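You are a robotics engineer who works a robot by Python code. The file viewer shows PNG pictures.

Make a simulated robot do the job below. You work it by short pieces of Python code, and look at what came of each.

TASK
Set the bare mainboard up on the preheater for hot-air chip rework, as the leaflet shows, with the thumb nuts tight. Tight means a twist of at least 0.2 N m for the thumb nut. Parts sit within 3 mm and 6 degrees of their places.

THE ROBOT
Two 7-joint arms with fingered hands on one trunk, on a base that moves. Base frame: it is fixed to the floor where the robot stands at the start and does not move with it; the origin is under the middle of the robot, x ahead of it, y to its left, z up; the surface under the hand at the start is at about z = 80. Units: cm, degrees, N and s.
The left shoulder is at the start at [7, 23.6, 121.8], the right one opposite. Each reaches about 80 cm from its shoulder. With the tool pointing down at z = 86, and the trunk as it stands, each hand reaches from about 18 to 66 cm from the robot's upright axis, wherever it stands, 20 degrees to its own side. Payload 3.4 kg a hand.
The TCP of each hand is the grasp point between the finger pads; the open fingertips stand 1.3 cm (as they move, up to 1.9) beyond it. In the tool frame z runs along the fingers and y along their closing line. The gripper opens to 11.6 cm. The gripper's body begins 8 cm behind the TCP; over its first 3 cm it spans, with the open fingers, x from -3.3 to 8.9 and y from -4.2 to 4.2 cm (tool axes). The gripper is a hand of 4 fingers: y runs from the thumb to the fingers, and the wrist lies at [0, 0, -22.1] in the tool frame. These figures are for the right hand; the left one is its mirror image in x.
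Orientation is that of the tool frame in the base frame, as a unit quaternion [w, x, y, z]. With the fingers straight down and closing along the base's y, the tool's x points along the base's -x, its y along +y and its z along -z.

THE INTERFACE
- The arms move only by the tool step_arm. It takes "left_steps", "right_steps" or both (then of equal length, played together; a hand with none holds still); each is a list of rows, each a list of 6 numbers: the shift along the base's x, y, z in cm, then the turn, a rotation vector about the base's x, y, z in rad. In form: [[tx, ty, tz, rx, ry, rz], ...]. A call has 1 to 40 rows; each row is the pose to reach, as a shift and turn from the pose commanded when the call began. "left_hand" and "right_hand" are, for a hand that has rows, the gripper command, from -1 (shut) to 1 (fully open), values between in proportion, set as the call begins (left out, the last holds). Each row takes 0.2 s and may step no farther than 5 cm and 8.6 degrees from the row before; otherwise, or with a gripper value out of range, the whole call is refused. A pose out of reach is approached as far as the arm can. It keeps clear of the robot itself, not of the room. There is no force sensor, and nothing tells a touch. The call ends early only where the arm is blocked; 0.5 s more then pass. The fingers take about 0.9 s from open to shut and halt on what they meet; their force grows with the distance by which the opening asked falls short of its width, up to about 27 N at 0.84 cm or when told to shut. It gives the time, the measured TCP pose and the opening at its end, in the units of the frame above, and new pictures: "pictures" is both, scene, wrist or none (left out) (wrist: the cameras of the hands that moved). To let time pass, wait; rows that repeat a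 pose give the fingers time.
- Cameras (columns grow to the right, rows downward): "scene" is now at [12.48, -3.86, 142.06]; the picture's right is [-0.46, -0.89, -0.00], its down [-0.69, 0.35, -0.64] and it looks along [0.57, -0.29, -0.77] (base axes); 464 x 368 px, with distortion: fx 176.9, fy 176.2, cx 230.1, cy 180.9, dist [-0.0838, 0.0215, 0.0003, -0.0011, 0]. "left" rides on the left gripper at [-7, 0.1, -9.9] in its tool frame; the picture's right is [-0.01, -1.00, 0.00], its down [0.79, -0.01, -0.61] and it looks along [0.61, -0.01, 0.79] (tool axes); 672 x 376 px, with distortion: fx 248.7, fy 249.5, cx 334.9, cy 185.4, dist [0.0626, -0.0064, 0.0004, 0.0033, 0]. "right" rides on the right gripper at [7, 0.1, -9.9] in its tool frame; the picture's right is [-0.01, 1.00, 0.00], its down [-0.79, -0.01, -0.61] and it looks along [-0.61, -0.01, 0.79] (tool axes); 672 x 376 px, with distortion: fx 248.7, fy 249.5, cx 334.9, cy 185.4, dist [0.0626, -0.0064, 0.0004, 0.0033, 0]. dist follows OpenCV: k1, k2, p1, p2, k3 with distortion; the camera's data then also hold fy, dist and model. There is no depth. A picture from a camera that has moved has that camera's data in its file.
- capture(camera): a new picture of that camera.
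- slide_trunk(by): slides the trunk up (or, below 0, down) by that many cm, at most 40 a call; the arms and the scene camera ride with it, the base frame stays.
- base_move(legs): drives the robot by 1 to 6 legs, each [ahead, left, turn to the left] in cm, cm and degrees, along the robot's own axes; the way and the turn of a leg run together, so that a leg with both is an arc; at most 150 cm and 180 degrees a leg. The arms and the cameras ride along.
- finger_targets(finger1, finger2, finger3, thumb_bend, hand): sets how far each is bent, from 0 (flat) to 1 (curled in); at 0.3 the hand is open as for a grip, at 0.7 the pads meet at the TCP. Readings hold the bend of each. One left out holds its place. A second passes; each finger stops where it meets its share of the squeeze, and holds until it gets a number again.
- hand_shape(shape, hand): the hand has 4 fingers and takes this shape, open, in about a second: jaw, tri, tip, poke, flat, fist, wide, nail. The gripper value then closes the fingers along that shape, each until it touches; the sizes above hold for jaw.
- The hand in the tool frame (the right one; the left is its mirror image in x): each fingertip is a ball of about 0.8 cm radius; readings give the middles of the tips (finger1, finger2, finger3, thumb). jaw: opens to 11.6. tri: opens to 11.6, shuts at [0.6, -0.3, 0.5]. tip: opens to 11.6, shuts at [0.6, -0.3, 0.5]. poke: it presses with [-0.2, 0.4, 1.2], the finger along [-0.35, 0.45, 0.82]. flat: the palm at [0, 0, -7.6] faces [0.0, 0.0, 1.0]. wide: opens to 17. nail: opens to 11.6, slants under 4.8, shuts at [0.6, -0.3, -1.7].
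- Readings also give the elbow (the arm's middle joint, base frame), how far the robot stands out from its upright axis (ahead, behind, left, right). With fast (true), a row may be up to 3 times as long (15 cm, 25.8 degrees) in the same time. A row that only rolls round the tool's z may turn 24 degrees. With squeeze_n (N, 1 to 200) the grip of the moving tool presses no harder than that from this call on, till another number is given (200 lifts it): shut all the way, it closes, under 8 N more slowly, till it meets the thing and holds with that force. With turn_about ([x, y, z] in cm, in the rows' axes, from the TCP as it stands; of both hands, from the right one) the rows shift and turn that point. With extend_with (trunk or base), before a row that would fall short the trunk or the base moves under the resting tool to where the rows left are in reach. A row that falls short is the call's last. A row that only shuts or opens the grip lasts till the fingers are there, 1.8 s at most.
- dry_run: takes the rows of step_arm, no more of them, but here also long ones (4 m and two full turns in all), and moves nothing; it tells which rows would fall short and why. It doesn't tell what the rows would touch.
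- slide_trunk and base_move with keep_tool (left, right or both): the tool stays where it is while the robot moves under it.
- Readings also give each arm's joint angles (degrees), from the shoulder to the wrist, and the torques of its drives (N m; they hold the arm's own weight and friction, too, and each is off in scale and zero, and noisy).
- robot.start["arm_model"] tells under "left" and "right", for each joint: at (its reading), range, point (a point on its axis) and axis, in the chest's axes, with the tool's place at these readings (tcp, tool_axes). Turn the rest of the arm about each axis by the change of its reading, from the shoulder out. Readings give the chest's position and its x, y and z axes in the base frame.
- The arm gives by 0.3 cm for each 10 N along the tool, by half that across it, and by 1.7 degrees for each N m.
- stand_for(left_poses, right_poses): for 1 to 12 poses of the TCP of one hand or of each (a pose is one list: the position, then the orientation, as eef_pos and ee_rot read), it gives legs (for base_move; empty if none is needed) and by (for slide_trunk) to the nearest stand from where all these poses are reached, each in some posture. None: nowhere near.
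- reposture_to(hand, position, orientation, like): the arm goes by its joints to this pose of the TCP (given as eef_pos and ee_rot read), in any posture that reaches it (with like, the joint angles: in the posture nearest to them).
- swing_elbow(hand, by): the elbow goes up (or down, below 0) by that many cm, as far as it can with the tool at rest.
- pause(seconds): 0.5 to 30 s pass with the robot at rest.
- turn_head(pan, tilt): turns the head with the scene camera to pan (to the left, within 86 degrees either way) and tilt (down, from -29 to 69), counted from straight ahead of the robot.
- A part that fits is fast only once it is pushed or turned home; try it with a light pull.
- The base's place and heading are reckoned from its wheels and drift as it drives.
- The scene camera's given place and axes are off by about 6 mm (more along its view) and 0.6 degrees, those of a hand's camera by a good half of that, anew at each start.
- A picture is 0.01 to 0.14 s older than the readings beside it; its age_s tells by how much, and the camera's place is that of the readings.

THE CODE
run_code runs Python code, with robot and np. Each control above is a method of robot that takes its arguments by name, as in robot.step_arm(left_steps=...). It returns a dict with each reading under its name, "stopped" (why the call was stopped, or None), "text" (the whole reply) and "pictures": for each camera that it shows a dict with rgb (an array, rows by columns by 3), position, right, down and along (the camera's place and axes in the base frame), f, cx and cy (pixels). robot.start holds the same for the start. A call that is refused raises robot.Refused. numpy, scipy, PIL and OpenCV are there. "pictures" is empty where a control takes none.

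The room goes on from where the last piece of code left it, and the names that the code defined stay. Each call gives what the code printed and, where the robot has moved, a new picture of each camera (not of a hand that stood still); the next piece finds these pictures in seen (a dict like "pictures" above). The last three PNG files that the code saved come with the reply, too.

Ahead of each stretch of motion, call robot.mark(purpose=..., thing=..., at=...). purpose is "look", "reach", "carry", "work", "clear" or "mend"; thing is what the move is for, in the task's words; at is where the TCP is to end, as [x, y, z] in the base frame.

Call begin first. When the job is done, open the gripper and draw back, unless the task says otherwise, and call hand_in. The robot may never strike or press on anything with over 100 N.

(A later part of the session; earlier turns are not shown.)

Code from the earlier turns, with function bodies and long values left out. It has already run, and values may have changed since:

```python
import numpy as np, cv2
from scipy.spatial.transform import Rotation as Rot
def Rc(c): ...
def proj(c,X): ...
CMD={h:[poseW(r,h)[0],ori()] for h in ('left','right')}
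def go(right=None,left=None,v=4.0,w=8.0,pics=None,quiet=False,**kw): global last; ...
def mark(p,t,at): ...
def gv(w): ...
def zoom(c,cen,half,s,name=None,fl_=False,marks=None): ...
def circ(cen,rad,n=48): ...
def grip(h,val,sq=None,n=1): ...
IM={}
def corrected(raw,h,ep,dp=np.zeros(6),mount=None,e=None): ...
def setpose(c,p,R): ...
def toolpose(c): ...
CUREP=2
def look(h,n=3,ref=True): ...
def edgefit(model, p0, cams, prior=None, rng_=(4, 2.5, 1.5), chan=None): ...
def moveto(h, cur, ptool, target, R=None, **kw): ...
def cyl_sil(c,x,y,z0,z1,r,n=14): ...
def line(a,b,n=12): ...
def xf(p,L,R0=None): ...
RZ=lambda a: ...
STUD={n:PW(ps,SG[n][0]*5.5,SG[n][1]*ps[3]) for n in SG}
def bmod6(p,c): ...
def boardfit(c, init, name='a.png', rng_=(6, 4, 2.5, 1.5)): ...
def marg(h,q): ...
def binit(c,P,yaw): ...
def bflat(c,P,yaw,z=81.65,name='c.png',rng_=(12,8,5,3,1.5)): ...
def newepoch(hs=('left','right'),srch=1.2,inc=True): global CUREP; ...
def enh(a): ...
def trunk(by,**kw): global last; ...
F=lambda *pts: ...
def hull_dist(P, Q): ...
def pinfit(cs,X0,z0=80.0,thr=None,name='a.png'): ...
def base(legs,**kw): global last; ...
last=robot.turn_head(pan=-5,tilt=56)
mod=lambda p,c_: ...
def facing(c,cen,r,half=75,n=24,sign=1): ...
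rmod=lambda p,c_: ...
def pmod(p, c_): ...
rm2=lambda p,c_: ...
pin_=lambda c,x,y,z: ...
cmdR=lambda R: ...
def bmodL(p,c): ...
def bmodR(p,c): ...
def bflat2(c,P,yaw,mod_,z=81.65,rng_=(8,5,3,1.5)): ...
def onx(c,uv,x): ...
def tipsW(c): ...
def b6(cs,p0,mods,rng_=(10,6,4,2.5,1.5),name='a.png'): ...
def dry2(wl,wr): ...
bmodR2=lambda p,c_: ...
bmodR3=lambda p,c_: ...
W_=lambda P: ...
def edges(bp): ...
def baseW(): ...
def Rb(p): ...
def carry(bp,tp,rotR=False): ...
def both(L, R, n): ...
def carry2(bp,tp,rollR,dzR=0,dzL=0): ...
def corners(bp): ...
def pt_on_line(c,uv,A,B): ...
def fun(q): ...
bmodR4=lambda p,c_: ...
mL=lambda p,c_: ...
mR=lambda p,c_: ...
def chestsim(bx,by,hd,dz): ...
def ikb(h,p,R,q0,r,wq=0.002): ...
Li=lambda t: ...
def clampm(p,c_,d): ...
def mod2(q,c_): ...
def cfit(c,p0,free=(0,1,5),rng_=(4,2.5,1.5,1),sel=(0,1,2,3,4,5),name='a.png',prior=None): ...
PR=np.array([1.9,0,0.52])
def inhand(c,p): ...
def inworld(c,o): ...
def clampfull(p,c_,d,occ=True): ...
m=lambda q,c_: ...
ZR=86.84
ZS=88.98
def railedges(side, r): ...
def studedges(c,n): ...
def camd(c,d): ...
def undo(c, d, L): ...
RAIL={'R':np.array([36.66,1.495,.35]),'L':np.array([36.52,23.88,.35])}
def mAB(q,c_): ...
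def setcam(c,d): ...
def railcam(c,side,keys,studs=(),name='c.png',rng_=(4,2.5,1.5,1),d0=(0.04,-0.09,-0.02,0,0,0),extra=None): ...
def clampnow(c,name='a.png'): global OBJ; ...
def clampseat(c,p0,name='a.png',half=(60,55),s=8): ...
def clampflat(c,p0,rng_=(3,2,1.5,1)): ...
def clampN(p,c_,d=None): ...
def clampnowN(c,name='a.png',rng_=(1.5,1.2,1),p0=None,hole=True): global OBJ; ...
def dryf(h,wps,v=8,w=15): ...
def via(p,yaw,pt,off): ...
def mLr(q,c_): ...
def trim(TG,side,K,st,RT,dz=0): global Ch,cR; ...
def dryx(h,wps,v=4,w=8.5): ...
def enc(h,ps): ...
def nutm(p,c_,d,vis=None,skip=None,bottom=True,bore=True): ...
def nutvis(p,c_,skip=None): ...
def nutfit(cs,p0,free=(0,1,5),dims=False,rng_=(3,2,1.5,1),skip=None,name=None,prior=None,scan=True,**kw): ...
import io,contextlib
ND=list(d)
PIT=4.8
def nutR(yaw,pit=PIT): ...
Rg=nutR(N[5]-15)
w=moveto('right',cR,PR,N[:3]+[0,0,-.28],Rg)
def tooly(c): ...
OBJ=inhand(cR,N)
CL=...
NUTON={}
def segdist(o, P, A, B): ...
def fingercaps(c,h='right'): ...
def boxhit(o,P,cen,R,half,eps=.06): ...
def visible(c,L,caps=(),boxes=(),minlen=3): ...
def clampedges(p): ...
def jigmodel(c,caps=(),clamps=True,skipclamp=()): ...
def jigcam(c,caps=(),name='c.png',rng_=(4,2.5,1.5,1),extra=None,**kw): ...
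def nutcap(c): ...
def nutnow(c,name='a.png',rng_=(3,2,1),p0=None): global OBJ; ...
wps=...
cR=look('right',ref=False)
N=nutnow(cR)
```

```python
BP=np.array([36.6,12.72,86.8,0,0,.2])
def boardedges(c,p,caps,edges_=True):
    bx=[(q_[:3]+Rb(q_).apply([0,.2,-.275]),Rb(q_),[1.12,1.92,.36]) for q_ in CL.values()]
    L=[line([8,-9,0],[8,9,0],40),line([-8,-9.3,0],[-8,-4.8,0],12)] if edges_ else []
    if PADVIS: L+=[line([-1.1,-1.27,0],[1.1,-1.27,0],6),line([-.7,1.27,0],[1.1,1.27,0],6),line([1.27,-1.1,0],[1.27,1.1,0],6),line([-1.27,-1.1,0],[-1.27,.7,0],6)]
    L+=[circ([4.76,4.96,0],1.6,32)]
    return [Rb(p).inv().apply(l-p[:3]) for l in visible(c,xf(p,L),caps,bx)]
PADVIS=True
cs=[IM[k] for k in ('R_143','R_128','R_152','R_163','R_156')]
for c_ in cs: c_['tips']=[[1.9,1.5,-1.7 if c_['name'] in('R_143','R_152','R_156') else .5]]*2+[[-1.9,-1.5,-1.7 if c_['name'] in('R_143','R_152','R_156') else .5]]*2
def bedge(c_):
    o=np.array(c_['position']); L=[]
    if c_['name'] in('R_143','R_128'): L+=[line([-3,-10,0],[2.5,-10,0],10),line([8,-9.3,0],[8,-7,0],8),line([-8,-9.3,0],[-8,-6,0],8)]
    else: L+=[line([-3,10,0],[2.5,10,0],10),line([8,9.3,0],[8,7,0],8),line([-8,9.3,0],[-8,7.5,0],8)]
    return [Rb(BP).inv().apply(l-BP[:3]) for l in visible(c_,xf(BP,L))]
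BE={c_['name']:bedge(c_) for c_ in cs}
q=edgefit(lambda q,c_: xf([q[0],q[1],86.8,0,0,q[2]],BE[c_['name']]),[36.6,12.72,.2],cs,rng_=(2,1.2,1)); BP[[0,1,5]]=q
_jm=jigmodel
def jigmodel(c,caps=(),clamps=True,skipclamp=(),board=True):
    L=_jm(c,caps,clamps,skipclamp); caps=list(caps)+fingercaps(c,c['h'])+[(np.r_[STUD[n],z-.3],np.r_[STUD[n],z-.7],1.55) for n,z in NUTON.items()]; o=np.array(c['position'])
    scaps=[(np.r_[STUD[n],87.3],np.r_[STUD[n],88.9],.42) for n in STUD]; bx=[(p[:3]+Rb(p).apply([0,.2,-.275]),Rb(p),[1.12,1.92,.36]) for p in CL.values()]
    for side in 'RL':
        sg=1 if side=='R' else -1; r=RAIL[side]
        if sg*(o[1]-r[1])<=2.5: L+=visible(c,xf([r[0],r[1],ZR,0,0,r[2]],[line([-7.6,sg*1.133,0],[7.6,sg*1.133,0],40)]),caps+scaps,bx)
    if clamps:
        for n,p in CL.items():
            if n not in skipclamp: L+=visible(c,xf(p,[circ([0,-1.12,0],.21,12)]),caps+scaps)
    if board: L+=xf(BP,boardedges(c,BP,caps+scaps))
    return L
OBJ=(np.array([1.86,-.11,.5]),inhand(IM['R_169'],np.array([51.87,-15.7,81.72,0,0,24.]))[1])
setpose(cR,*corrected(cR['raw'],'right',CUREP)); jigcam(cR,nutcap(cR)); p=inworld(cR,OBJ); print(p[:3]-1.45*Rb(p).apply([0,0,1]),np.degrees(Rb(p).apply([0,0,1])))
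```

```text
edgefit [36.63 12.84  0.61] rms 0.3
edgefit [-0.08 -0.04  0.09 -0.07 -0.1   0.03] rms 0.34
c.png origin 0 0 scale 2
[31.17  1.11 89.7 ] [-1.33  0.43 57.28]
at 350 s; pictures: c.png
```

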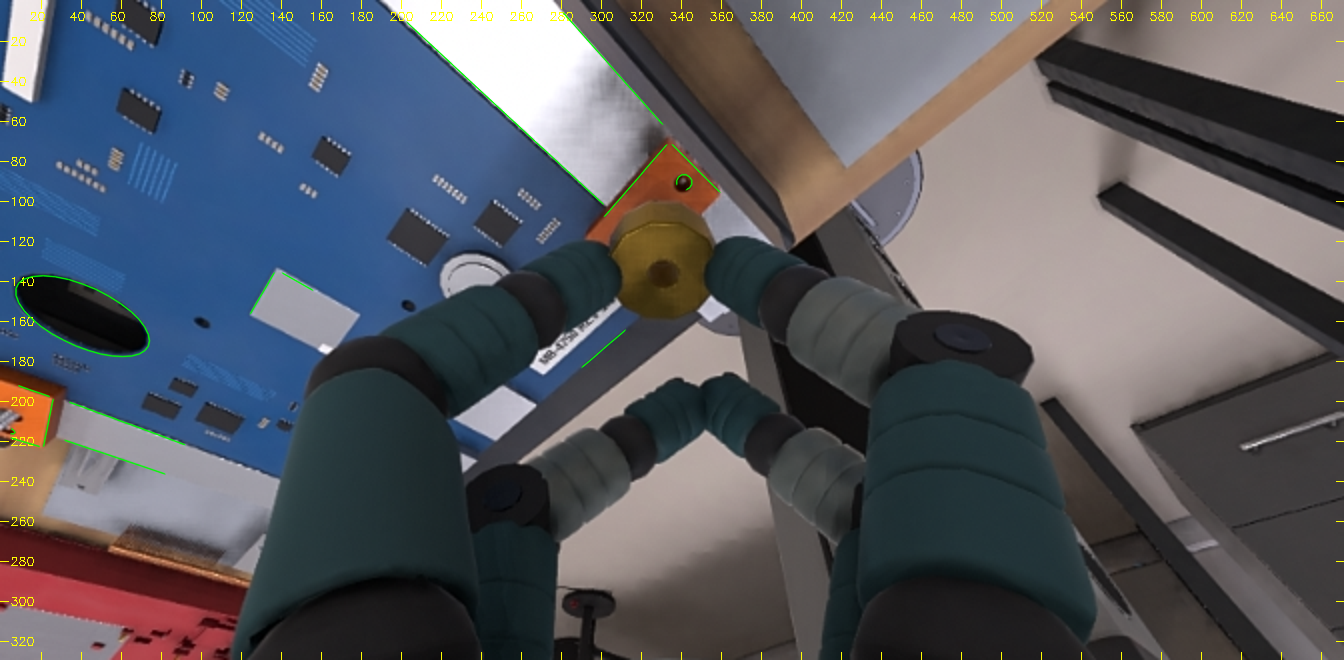

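```python
BP[[0,1,5]]=[36.63,12.76,.6]
def nutbot(c):
    p=inworld(c,OBJ); b=p[:3]-1.45*Rb(p).apply([0,0,1]); print('nut bottom',b,'tilt',np.degrees(Rb(p).apply([0,0,1])[:2])); return b
def nlook(name='c.png'):
    global cR
    cR=look('right',ref=False); cR['tips']=last['right_fingertips']; jigcam(cR,nutcap(cR),name=name); return nutbot(cR)
b=nutbot(cR); S=np.r_[STUD['FR'],89.15]
go(right=[(CMD['right'][0]+S-b,None,.4)]); b=nlook(); zoom(cR,(334,125),(60,55),8,'a.png',marks=[(proj(cR,L),(0,255,0),'l') for L in nutm(inworld(cR,OBJ),cR,ND)])
```

```text
nut bottom [31.17  1.11 89.7 ] tilt [-1.33  0.43]
right pos [29.2   3.13 91.2 ] err [-0.26  0.25  0.55] rot err [-0.18 -0.23  0.46] w 1.98 bend [0.65, 0.67, 0.76, 0.62] J [71.6, 41.9, -112.4, 127.4, 59.5, -69.1, -130.4]
R_172 tcp [29.72  2.71 91.21] -cmd [ 0.26 -0.17  0.56] [-0.14 -0.25  1.45] fit None
edgefit [ 0.02 -0.02  0.01 -0.    0.01  0.04] rms 0.31
c.png origin 0 0 scale 2
nut bottom [31.15  1.51 89.12] tilt [-1.14  0.27]
a.png origin 274 70 scale 8
at 351 s; pictures: scene, right, c.png, a.png
```

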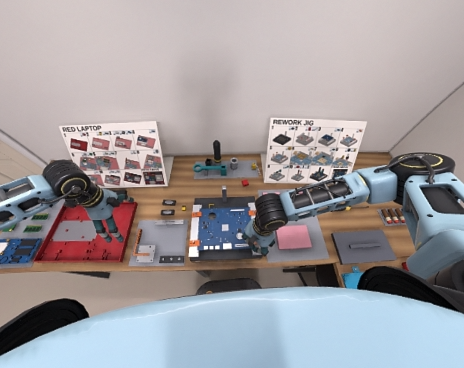

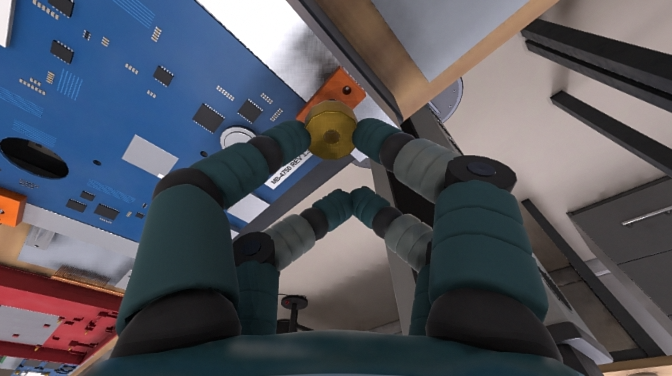

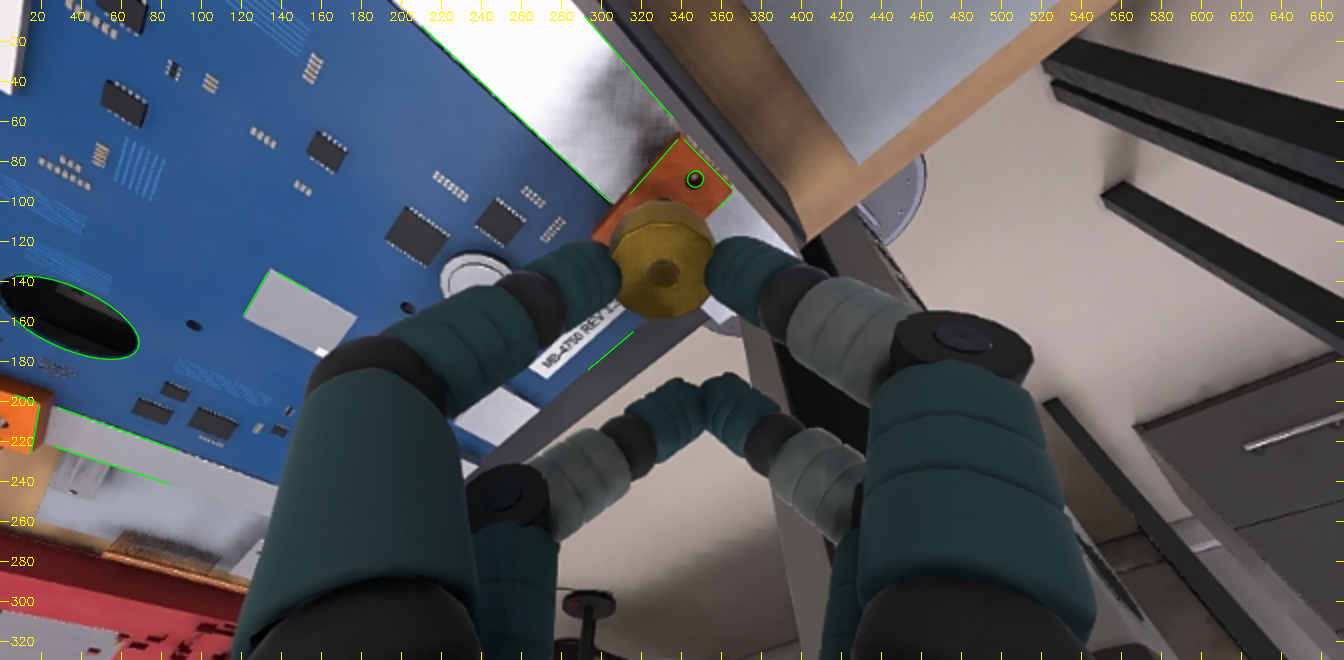

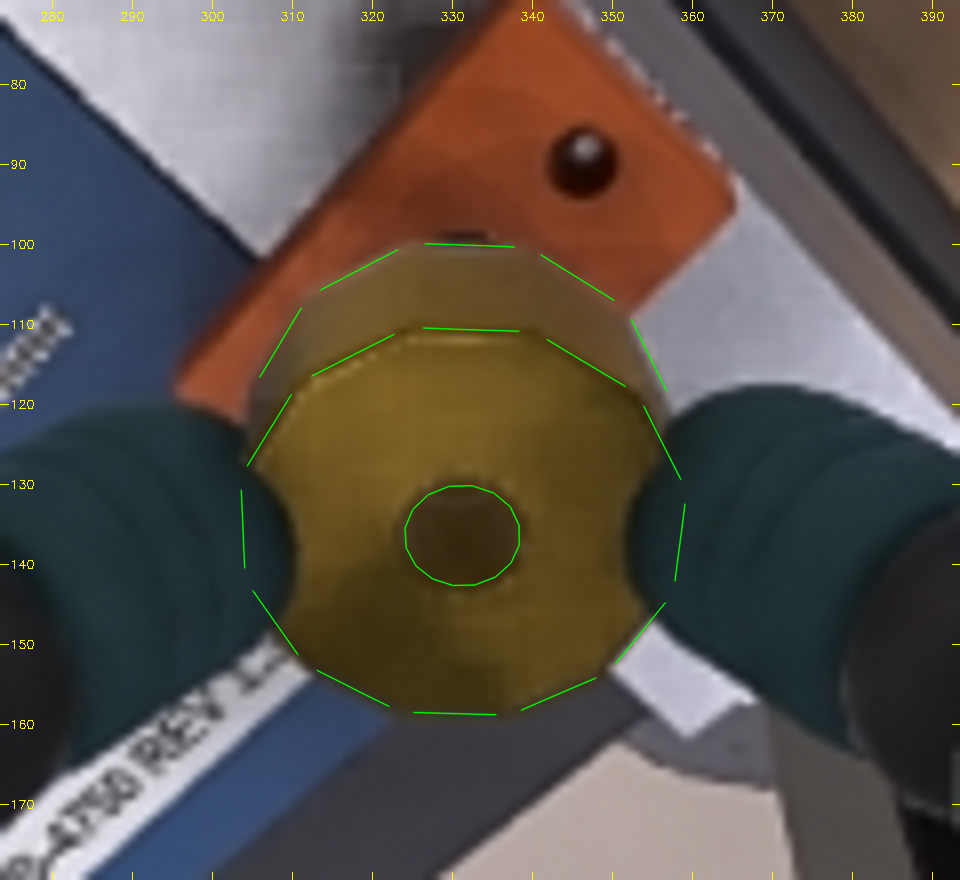

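```python
print(last['right_joint torques'])
p0=CMD['right'][0].copy()
go(right=[(p0+[.02,-.04,-.7],None,.24)]); b=nlook(None); print(last['right_joint torques'])
zoom(cR,(334,125),(60,55),8,'a.png',marks=[(proj(cR,L),(0,255,0),'l') for L in nutm(inworld(cR,OBJ),cR,ND)])
```

```text
[8.85, -0.46, 4.2, 2.6, -0.09, 0.16, 0.06]
right pos [29.28  3.09 90.51] err [-0.2   0.25  0.56] rot err [-0.18 -0.23  0.46] w 1.98 bend [0.64, 0.67, 0.76, 0.62] J [70.8, 41.5, -112.9, 126.2, 58.7, -68.3, -130.5]
R_173 tcp [29.86  2.76 90.43] -cmd [ 0.38 -0.08  0.48] [-0.12 -0.25  1.48] fit None
edgefit [-0.08 -0.11  0.01  0.01  0.04 -0.04] rms 0.29
nut bottom [31.19  1.48 88.35] tilt [-1.1   0.24]
[8.95, -0.45, 4.81, 2.59, -0.09, 0.18, 0.05]
a.png origin 274 70 scale 8
at 352 s; pictures: scene, right, a.png
```

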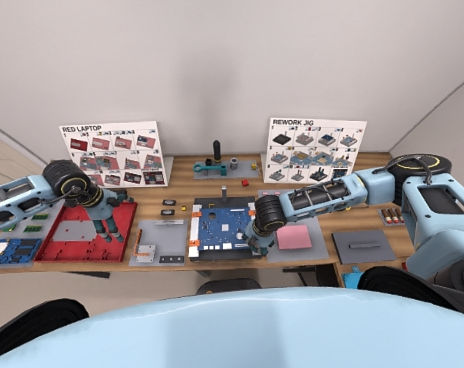

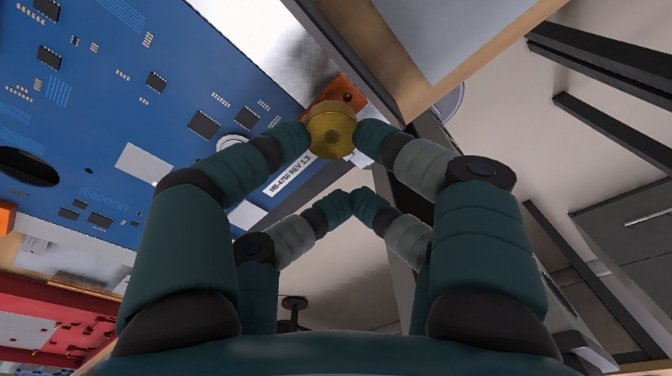

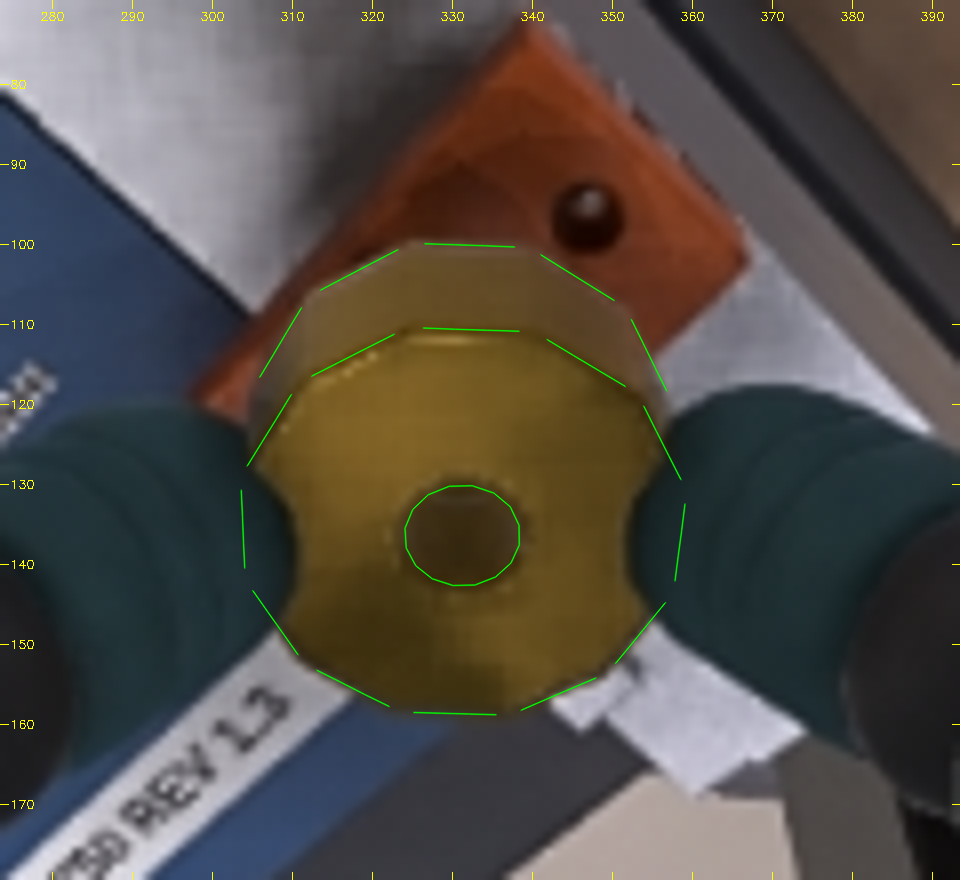

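```python
p0=CMD['right'][0].copy()
go(right=[(p0+[-.02,-.02,-.7],None,.24)]); b=nlook(None); print(last['right_joint torques'],last['right_fingertips'])
zoom(cR,(334,125),(60,55),8,'a.png',marks=[(proj(cR,L),(0,255,0),'l') for L in nutm(inworld(cR,OBJ),cR,ND)])
```

```text
right pos [29.15  2.92 89.94] err [-0.31  0.1   0.69] rot err [-0.07 -0.26  0.45] w 1.95 bend [0.65, 0.67, 0.76, 0.62] J [70.1, 41.5, -113.3, 125.5, 57.8, -67.6, -130.7]
R_174 tcp [29.72  2.71 89.84] -cmd [ 0.26 -0.11  0.59] [-0.25 -0.22  1.56] fit None
edgefit [ 0.1  -0.16  0.04  0.09  0.08  0.19] rms 0.32
nut bottom [31.21  1.38 87.8 ] tilt [-1.04  0.29]
[8.7, 0.45, 3.68, 2.12, -0.21, -0.26, 0.05] [[1.95, 1.63, 0.38], [-1.88, 1.4, 0.08], [-1.85, 0.34, -0.07], [1.9, -1.76, 0.41]]
a.png origin 274 70 scale 8
at 353 s; pictures: scene, right, a.png
```

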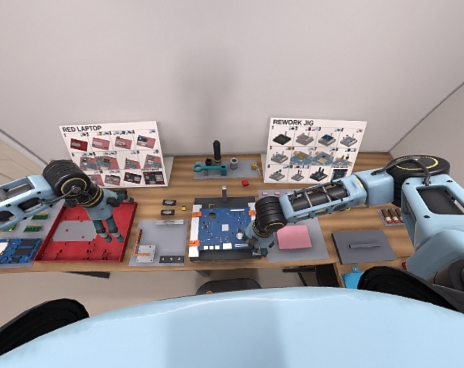

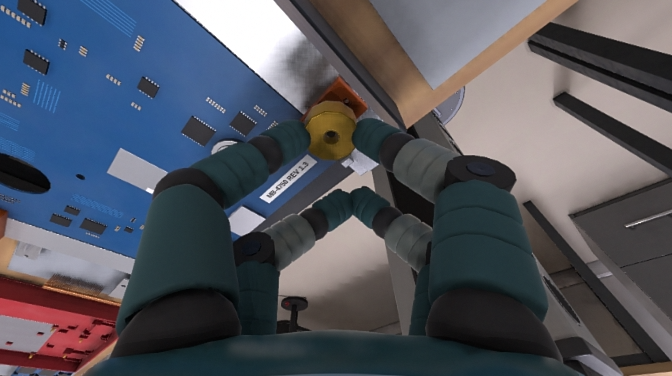

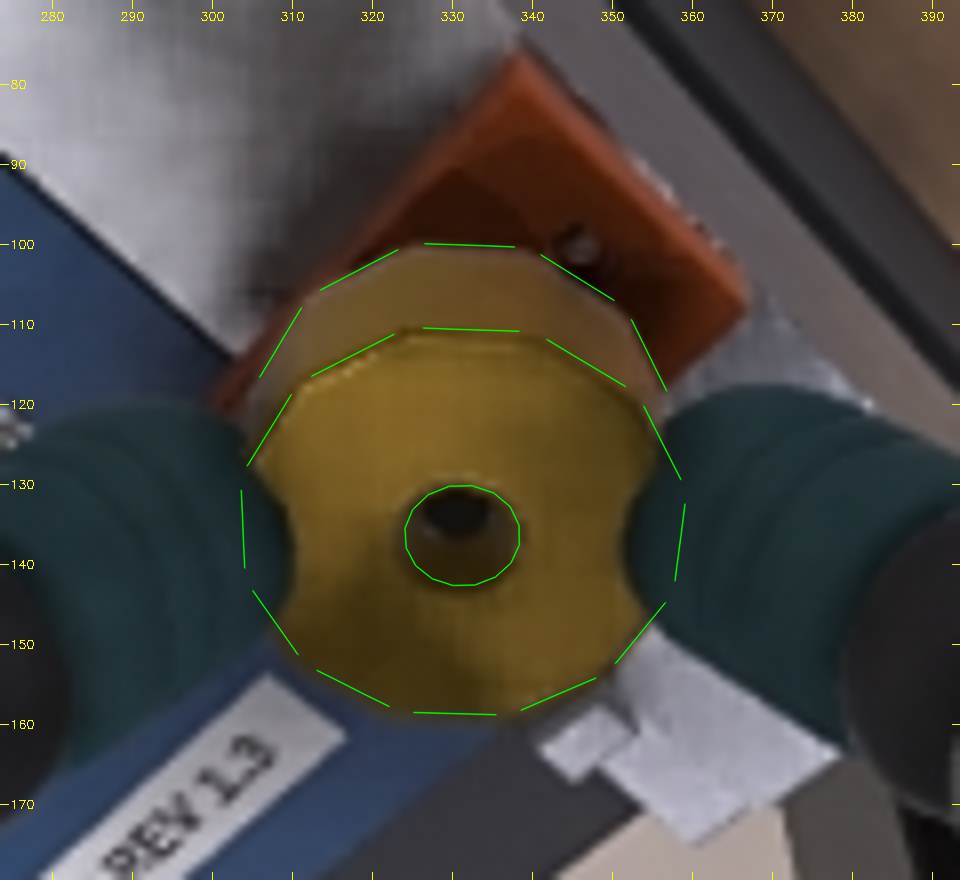

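```python
def turnwps(deg,dz,step=8.4,ax=None,dxy=(0,0),pt=None):
    p0,R0=CMD['right']; pt=OBJ[0] if pt is None else pt; ax=p0+R0.apply(pt) if ax is None else ax; n=int(np.ceil(abs(deg)/step)); out=[]
    for i in range(1,n+1):
        R=RZ(deg*i/n)*R0; out.append((ax+np.array([dxy[0],dxy[1],dz])*i/n-R.apply(pt),R,99))
    return out
def nstate(name='a.png',cname=None):
    b=nlook(cname); print('J',last['right_joint angles'][4:],'T',last['right_joint torques'],last['right_fingertips'][0],last['right_fingertips'][3])
    if name: zoom(cR,(334,125),(60,55),8,name,marks=[(proj(cR,L),(0,255,0),'l') for L in nutm(inworld(cR,OBJ),cR,ND)])
    return b
mark('work','thumb nut',CMD['right'][0])
go(right=turnwps(-100,-.2),w=99); b=nstate(cname='c.png')
```

```text
right pos [32.03  2.82 89.69] err [-0.21  0.07  0.64] rot err [-0.41  0.55  0.23] w 1.94 bend [0.65, 0.67, 0.76, 0.62] J [53.6, 44.0, -96.6, 124.6, 46.3, -77.7, -36.1]
R_175 tcp [32.58  2.56 89.85] -cmd [ 0.34 -0.19  0.8 ] [-0.4   0.55  1.17] fit None
edgefit [-0.04  0.13 -0.11 -0.08  0.09 -0.2 ] rms 0.29
c.png origin 0 0 scale 2
nut bottom [31.11  1.46 87.64] tilt [0.94 1.34]
J [46.3, -77.7, -36.1] T [5.57, 0.17, 2.3, 3.2, 0.45, 0.36, 0.12] [1.95, 1.63, 0.38] [1.77, -1.82, 0.35]
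a.png origin 274 70 scale 8
at 356 s; pictures: scene, right, c.png, a.png
```

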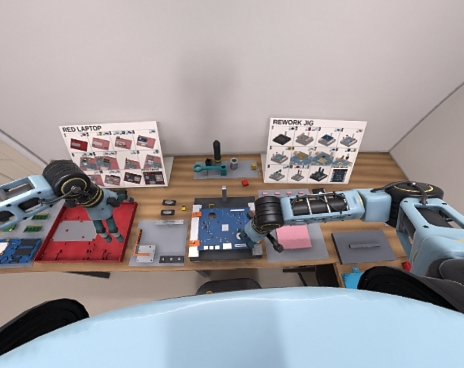

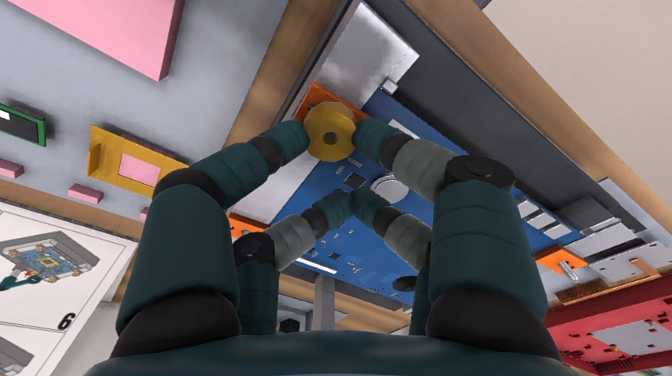

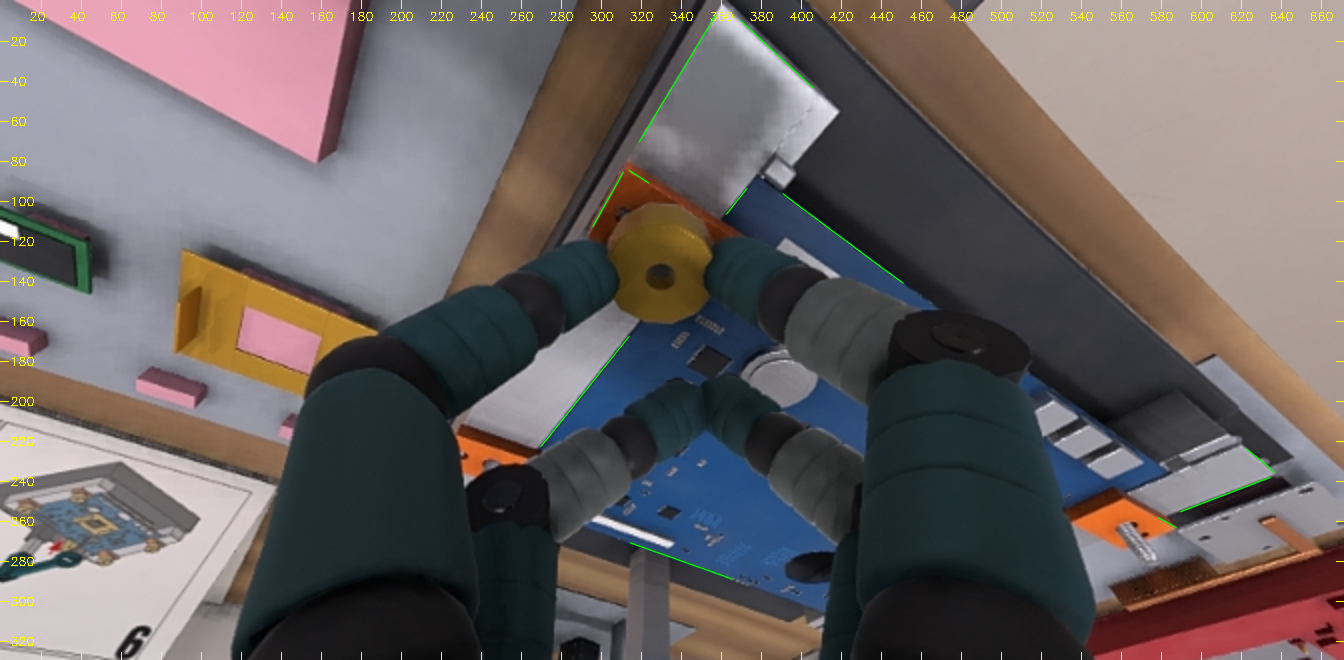

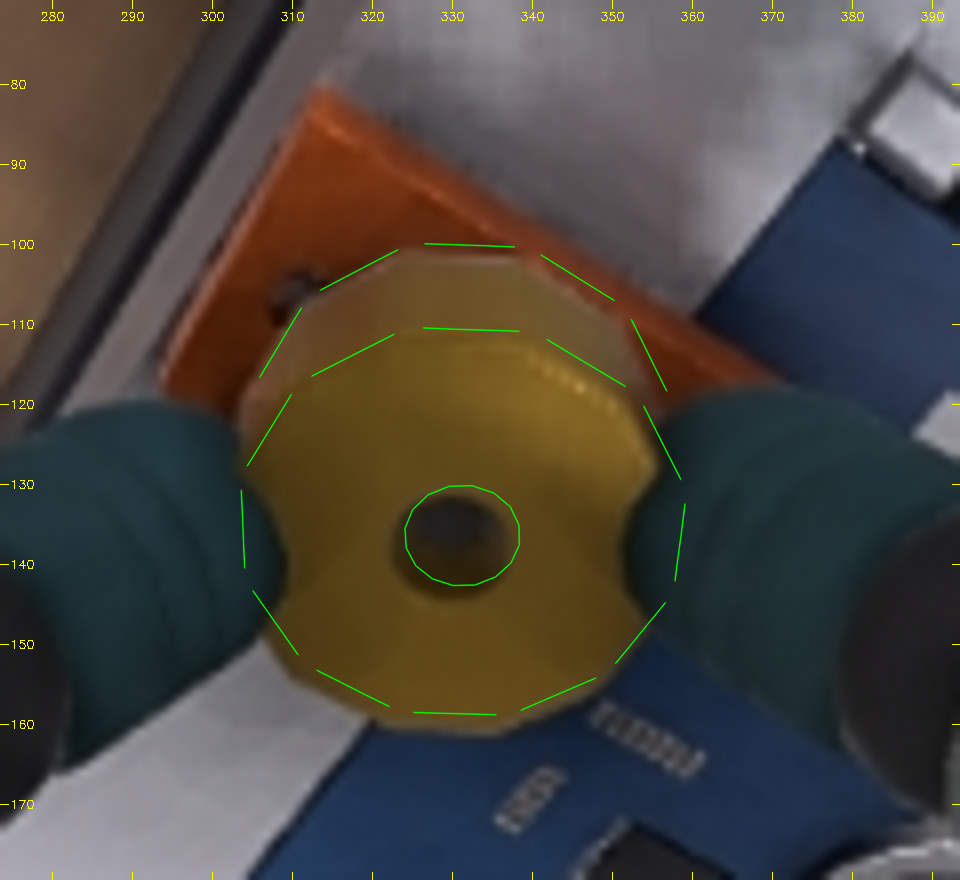

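```python
def nutdepth(c,st,z0,name='a.png',ph=None,skip=True):
    # nut on the stud: fits centre, top height and phase; the stud's tip is seen in the bore
    S=STUD[st]; o=np.array(c['position']); best=None
    for ph0 in ([0,7.5,15,22.5] if ph is None else [ph]):
        p0=np.array([S[0],S[1],z0,0,0,ph0]); vis=nutvis(p0,c,tooly(c) if skip else None)
        def m(q,c_):
            p=np.array([q[0],q[1],q[2],0,0,q[3]]); L=nutm(p,c_,ND,vis,bore=(z0>ZS-.03))
            a=np.arctan2(*(o[:2]-S)[::-1]); t=a+np.pi+np.linspace(-1.7,1.7,12)
            return L+[np.c_[q[0]+.2*np.cos(t),q[1]+.2*np.sin(t),np.full(12,q[2]+q[4])]]
        buf=io.StringIO()
        with contextlib.redirect_stdout(buf): q=edgefit(m,[S[0],S[1],z0,ph0,ZS-z0],[c],prior=[.3,.3,.3,30,1],rng_=(3,2,1.2,1))
        r=float(buf.getvalue().split('rms')[-1])
        if best is None or r<best[0]: best=(r,q,m(q,c))
    r,q,L=best; print('nut',q[:3],'phase',round(q[3]%30,1),'tip-top',round(q[4],3),'-> top',round(ZS-q[4],3),'rms',r)
    if name: zoom(c,proj(c,q[None,:3])[0]-[0,5],(45,42),10,name,marks=[(proj(c,l),(0,255,0),'l') for l in L])
    return q
nutdepth(IM['R_174'],'FR',89.28,None); nutdepth(IM['R_175'],'FR',89.26,'b.png')
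go(right=turnwps(-193,-.02),w=99); b=nstate(None,'c.png'); nutdepth(cR,'FR',89.2)
```

```text
nut [31.22  1.38 89.33] phase 27.6 tip-top -0.362 -> top 89.342 rms 0.29
nut [31.11  1.4  89.37] phase 15.8 tip-top -0.31 -> top 89.29 rms 0.18
b.png origin 285 91 scale 10
right pos [28.92  0.93 89.75] err [-0.26  0.09  0.72] rot err [ 0.14 -0.15  0.44] w 1.9 bend [0.65, 0.67, 0.76, 0.62] J [15.2, 38.1, -58.5, 124.9, 35.9, -100.6, 136.4]
R_176 tcp [29.61  0.7  89.78] -cmd [ 0.44 -0.14  0.75] [ 0.16 -0.26  1.38] fit None
edgefit [-0.03 -0.09 -0.07 -0.1   0.11 -0.02] rms 0.28
c.png origin 0 0 scale 2
nut bottom [31.2   1.44 87.63] tilt [-0.63 -0.84]
J [35.9, -100.6, 136.4] T [6.01, -0.39, 2.73, 4.54, -0.04, 0.52, 0.04] [1.95, 1.63, 0.38] [1.77, -1.82, 0.35]
nut [31.17  1.43 89.24] phase 3.1 tip-top -0.271 -> top 89.251 rms 0.27
a.png origin 286 92 scale 10
at 361 s; pictures: scene, right, b.png, c.png, a.png
```

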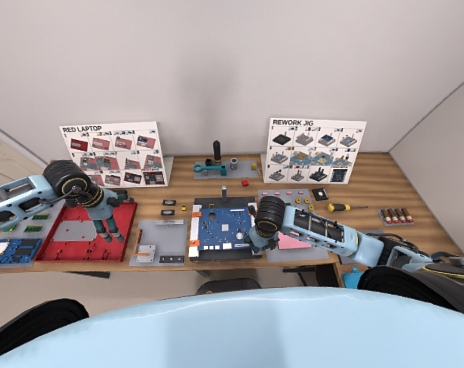

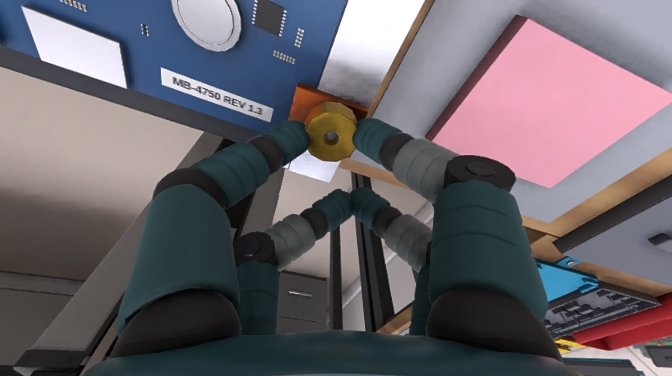

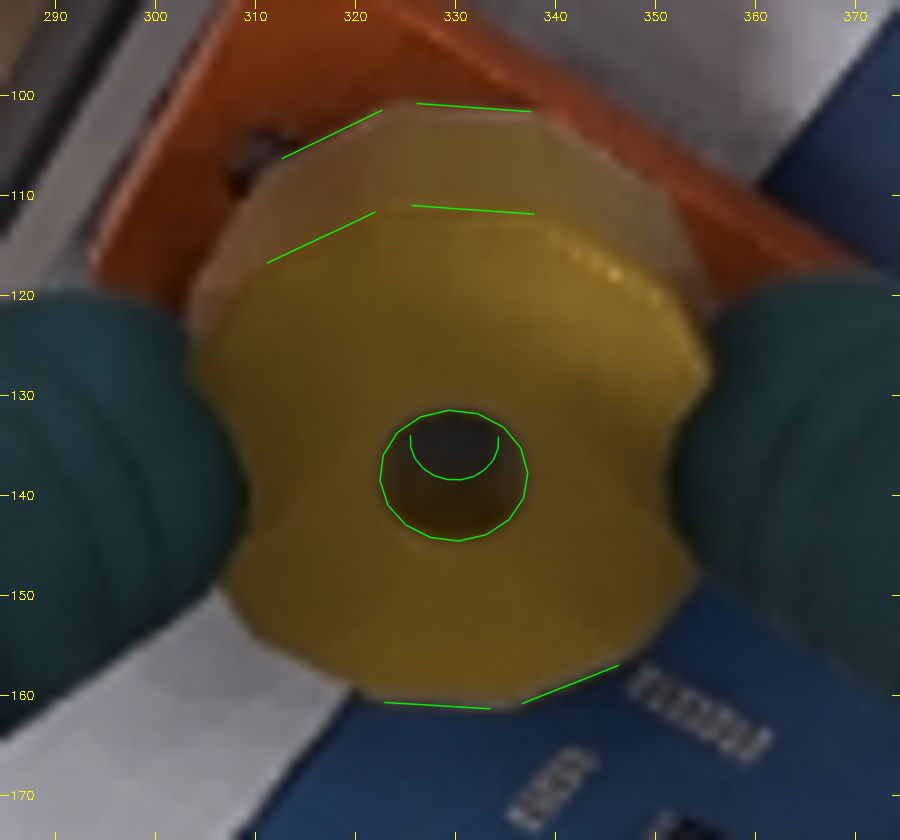

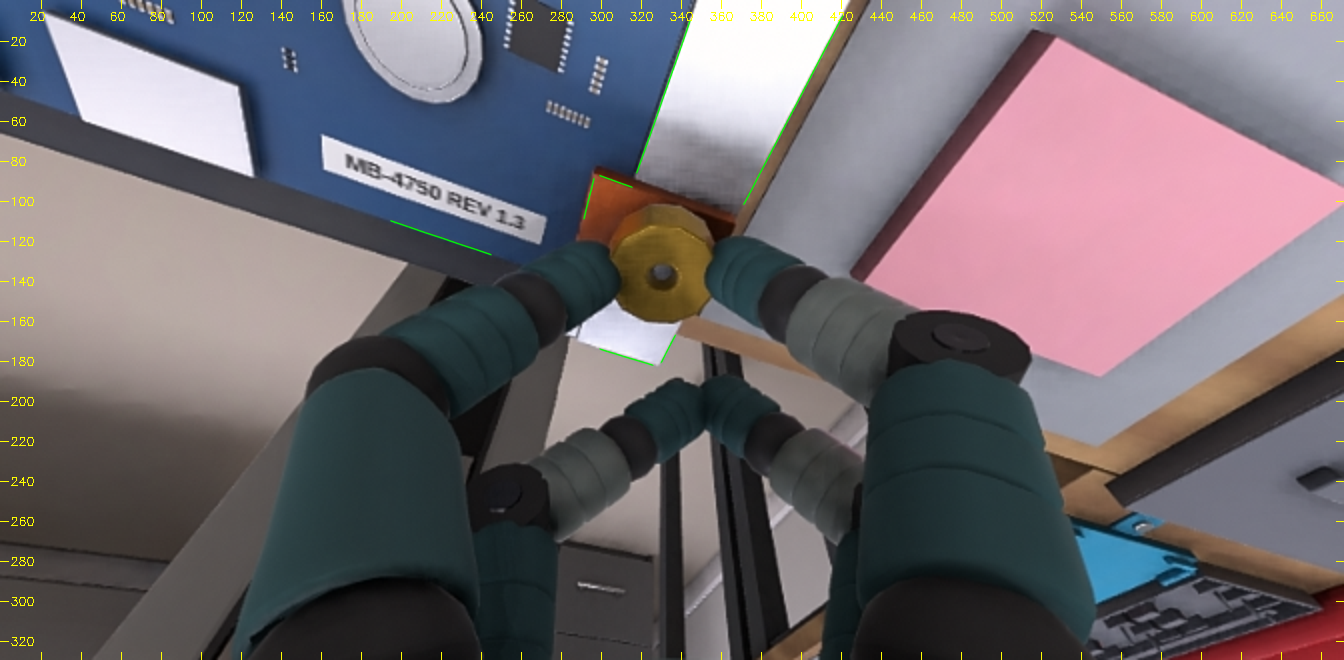

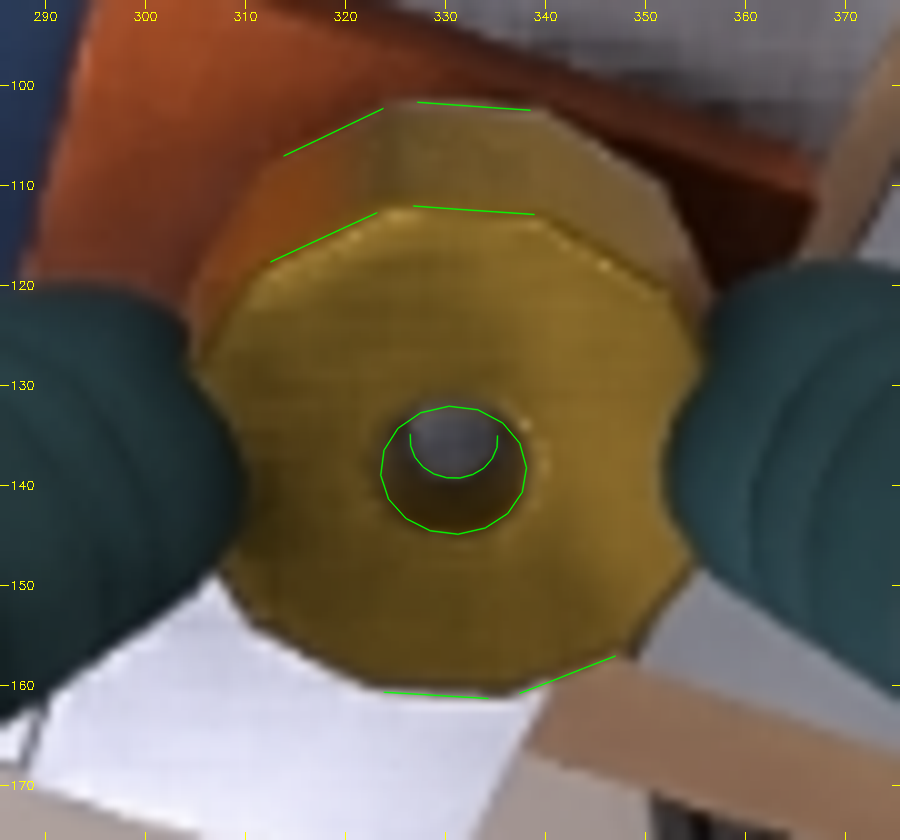

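```python
def dryturn(a,b):
    sv=list(CMD['right']); w1=turnwps(a,0,20); CMD['right']=list(w1[-1][:2]); w2=turnwps(b,0,20); CMD['right']=sv
    t=robot.dry_run(right_steps=enc('right',[x[:2] for x in w1+w2])); print(a,b,len(w1),len(w2),t['text'].split('\n')[0][:200])
dryturn(-30,360); dryturn(-45,390); dryturn(-60,420)
def yawof(R): x=R.apply([1,0,0]); return np.degrees(np.arctan2(-x[1],-x[0]))
print(yawof(CMD['right'][1]))
```

```text
-30 360 2 18 every row is in reach
-45 390 3 20 every row is in reach
-60 420 3 21 every row is in reach
-158.0
at 361 s; pictures: scene
```

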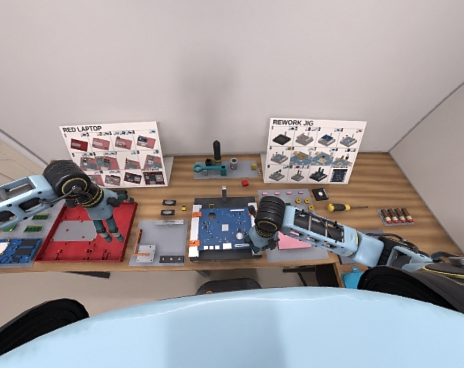

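```python
OBJ=(np.array([1.88,-.1,.45]),OBJ[1])
go(right=turnwps(-22,0),w=99,quiet=True)
def back(deg=360,dz=0,dxy=(0,0),op=3.6):
    return go(right=[(*CMD['right'],99)]+turnwps(deg,dz,24,dxy=dxy),w=99,right_hand=gv(op),squeeze_n=200,fast=True)
t0=last['clock']; back(); print(last['clock']-t0)
NUTON['FR']=89.25
cR=look('right',ref=False); cR['tips']=last['right_fingertips']; jigcam(cR); q=nutdepth(cR,'FR',89.24,skip=False); T=tipsW(cR); print((T[0]+T[3])/2,last['right_elbow'])
```

```text
right pos [28.81  1.61 89.64] err [-0.2   0.09  0.61] rot err [ 0.24 -0.41  0.36] w 3.49 bend [0.58, 0.58, 0.58, 0.58] J [79.5, 37.4, -123.0, 125.0, 62.5, -63.5, -172.3]
4.399999999999977
R_177 tcp [29.48  1.59 89.69] -cmd [0.48 0.08 0.66] [ 0.16 -0.45  1.43] fit None
edgefit [-0.   -0.2  -0.01 -0.03  0.12  0.04] rms 0.3
c.png origin 0 0 scale 2
nut [31.17  1.43 89.25] phase 11.9 tip-top -0.299 -> top 89.279 rms 0.36
a.png origin 289 94 scale 10
[31.25  1.48 88.98] [48.9, -40.99, 126.28]
at 367 s; pictures: scene, right, c.png, a.png
```

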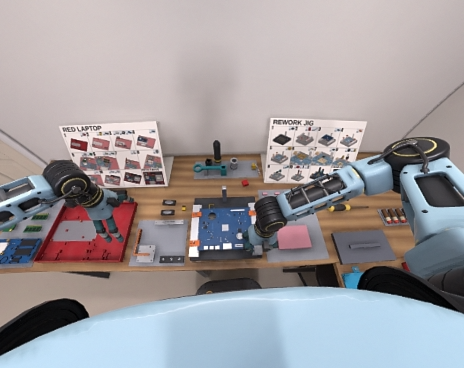

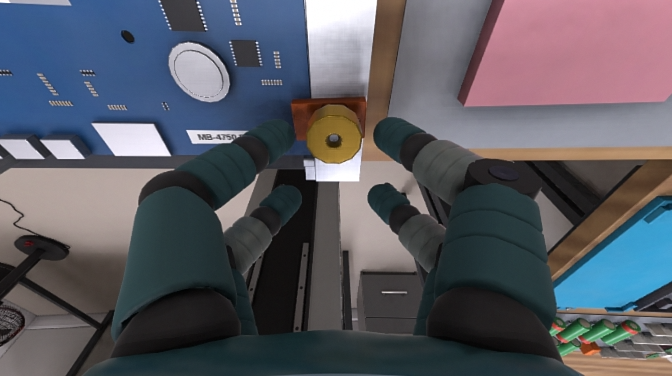

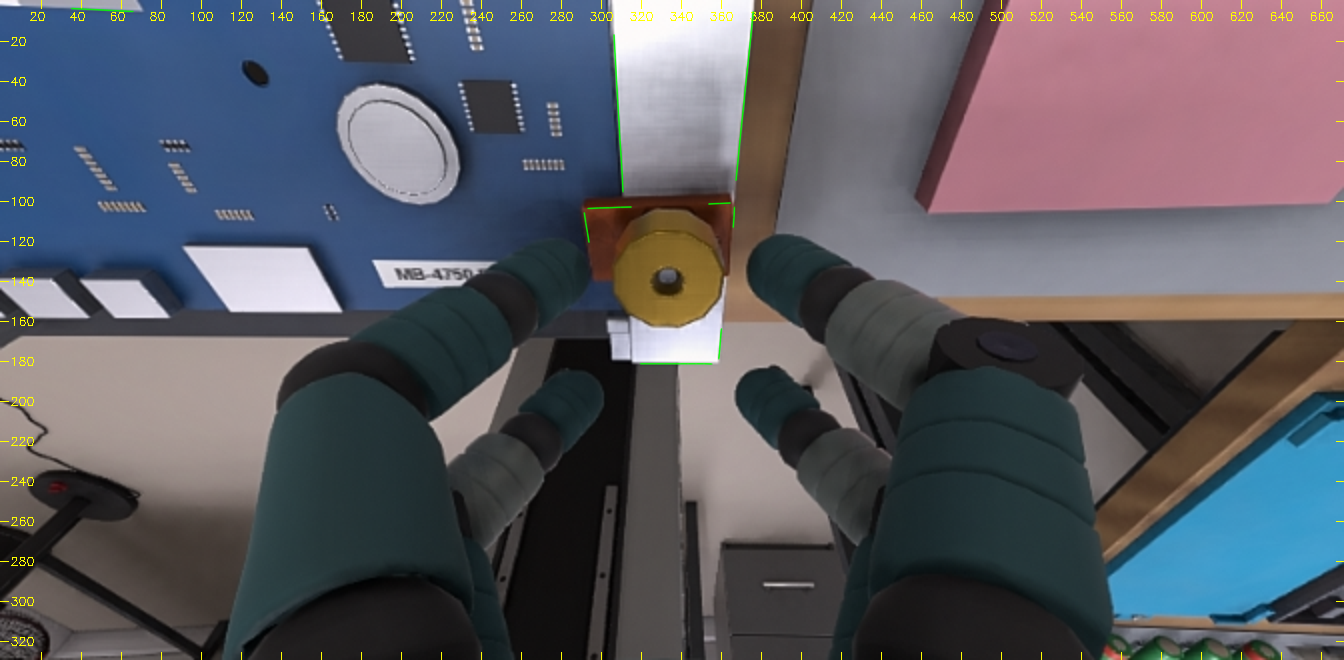

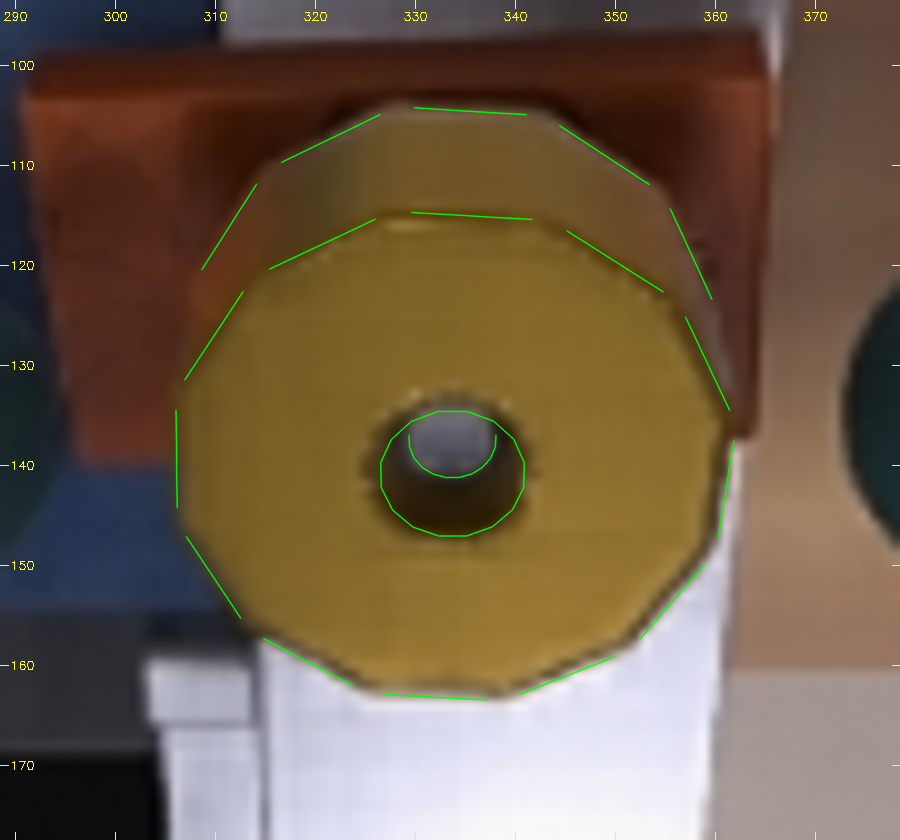

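```python
def fwd(deg=-360,dz=-.08,dxy=(0,0),sq=14,step=15):
    p0,R0=CMD['right']; 
    if np.any(dxy): CMD0=(p0+np.r_[dxy,0],R0,99)
    else: CMD0=(p0,R0,99)
    sv=list(CMD['right']); CMD['right']=list(CMD0[:2]); w=turnwps(deg,dz,step); CMD['right']=sv
    return go(right=[(*sv,99)]+w,w=99,right_hand=-1,squeeze_n=sq,fast=step>8.5)
def nmeas(st,z0,skip=True,name='a.png',cname=None):
    global cR
    cR=look('right',ref=False); cR['tips']=last['right_fingertips']; NUTON[st]=z0; jigcam(cR,name=cname); q=nutdepth(cR,st,z0,name,skip=skip); T=tipsW(cR)
    ph=(q[3]+15-yawof(toolpose(cR)[1])+15)%30-15
    print('pinch',(T[0]+T[3])/2,'flat-vs-hand',round(ph,1),'T',last['right_joint torques'][4:],'J7',last['right_joint angles'][6],'t',last['clock']); return q
fwd(-370,0); q=nmeas('FR',89.15)
```

```text
right pos [28.72  1.99 89.59] err [-0.3   0.15  0.56] rot err [-0.09 -0.15  0.56] w 1.39 bend [0.64, 0.71, 0.72, 0.63] J [11.0, 35.9, -54.6, 124.5, 34.2, -100.1, 165.4]
R_178 tcp [29.39  1.73 89.52] -cmd [ 0.37 -0.11  0.49] [ 0.06 -0.09  1.42] fit None
edgefit [-0.07 -0.02  0.04 -0.02 -0.02  0.04] rms 0.27
nut [31.17  1.43 89.2 ] phase 16.2 tip-top -0.197 -> top 89.177 rms 0.38
a.png origin 289 92 scale 10
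pinch [31.16  1.37 88.96] flat-vs-hand 9.7 T [-0.26, -0.16, 0.08] J7 165.4 t 372.9
at 373 s; pictures: scene, right, a.png
```

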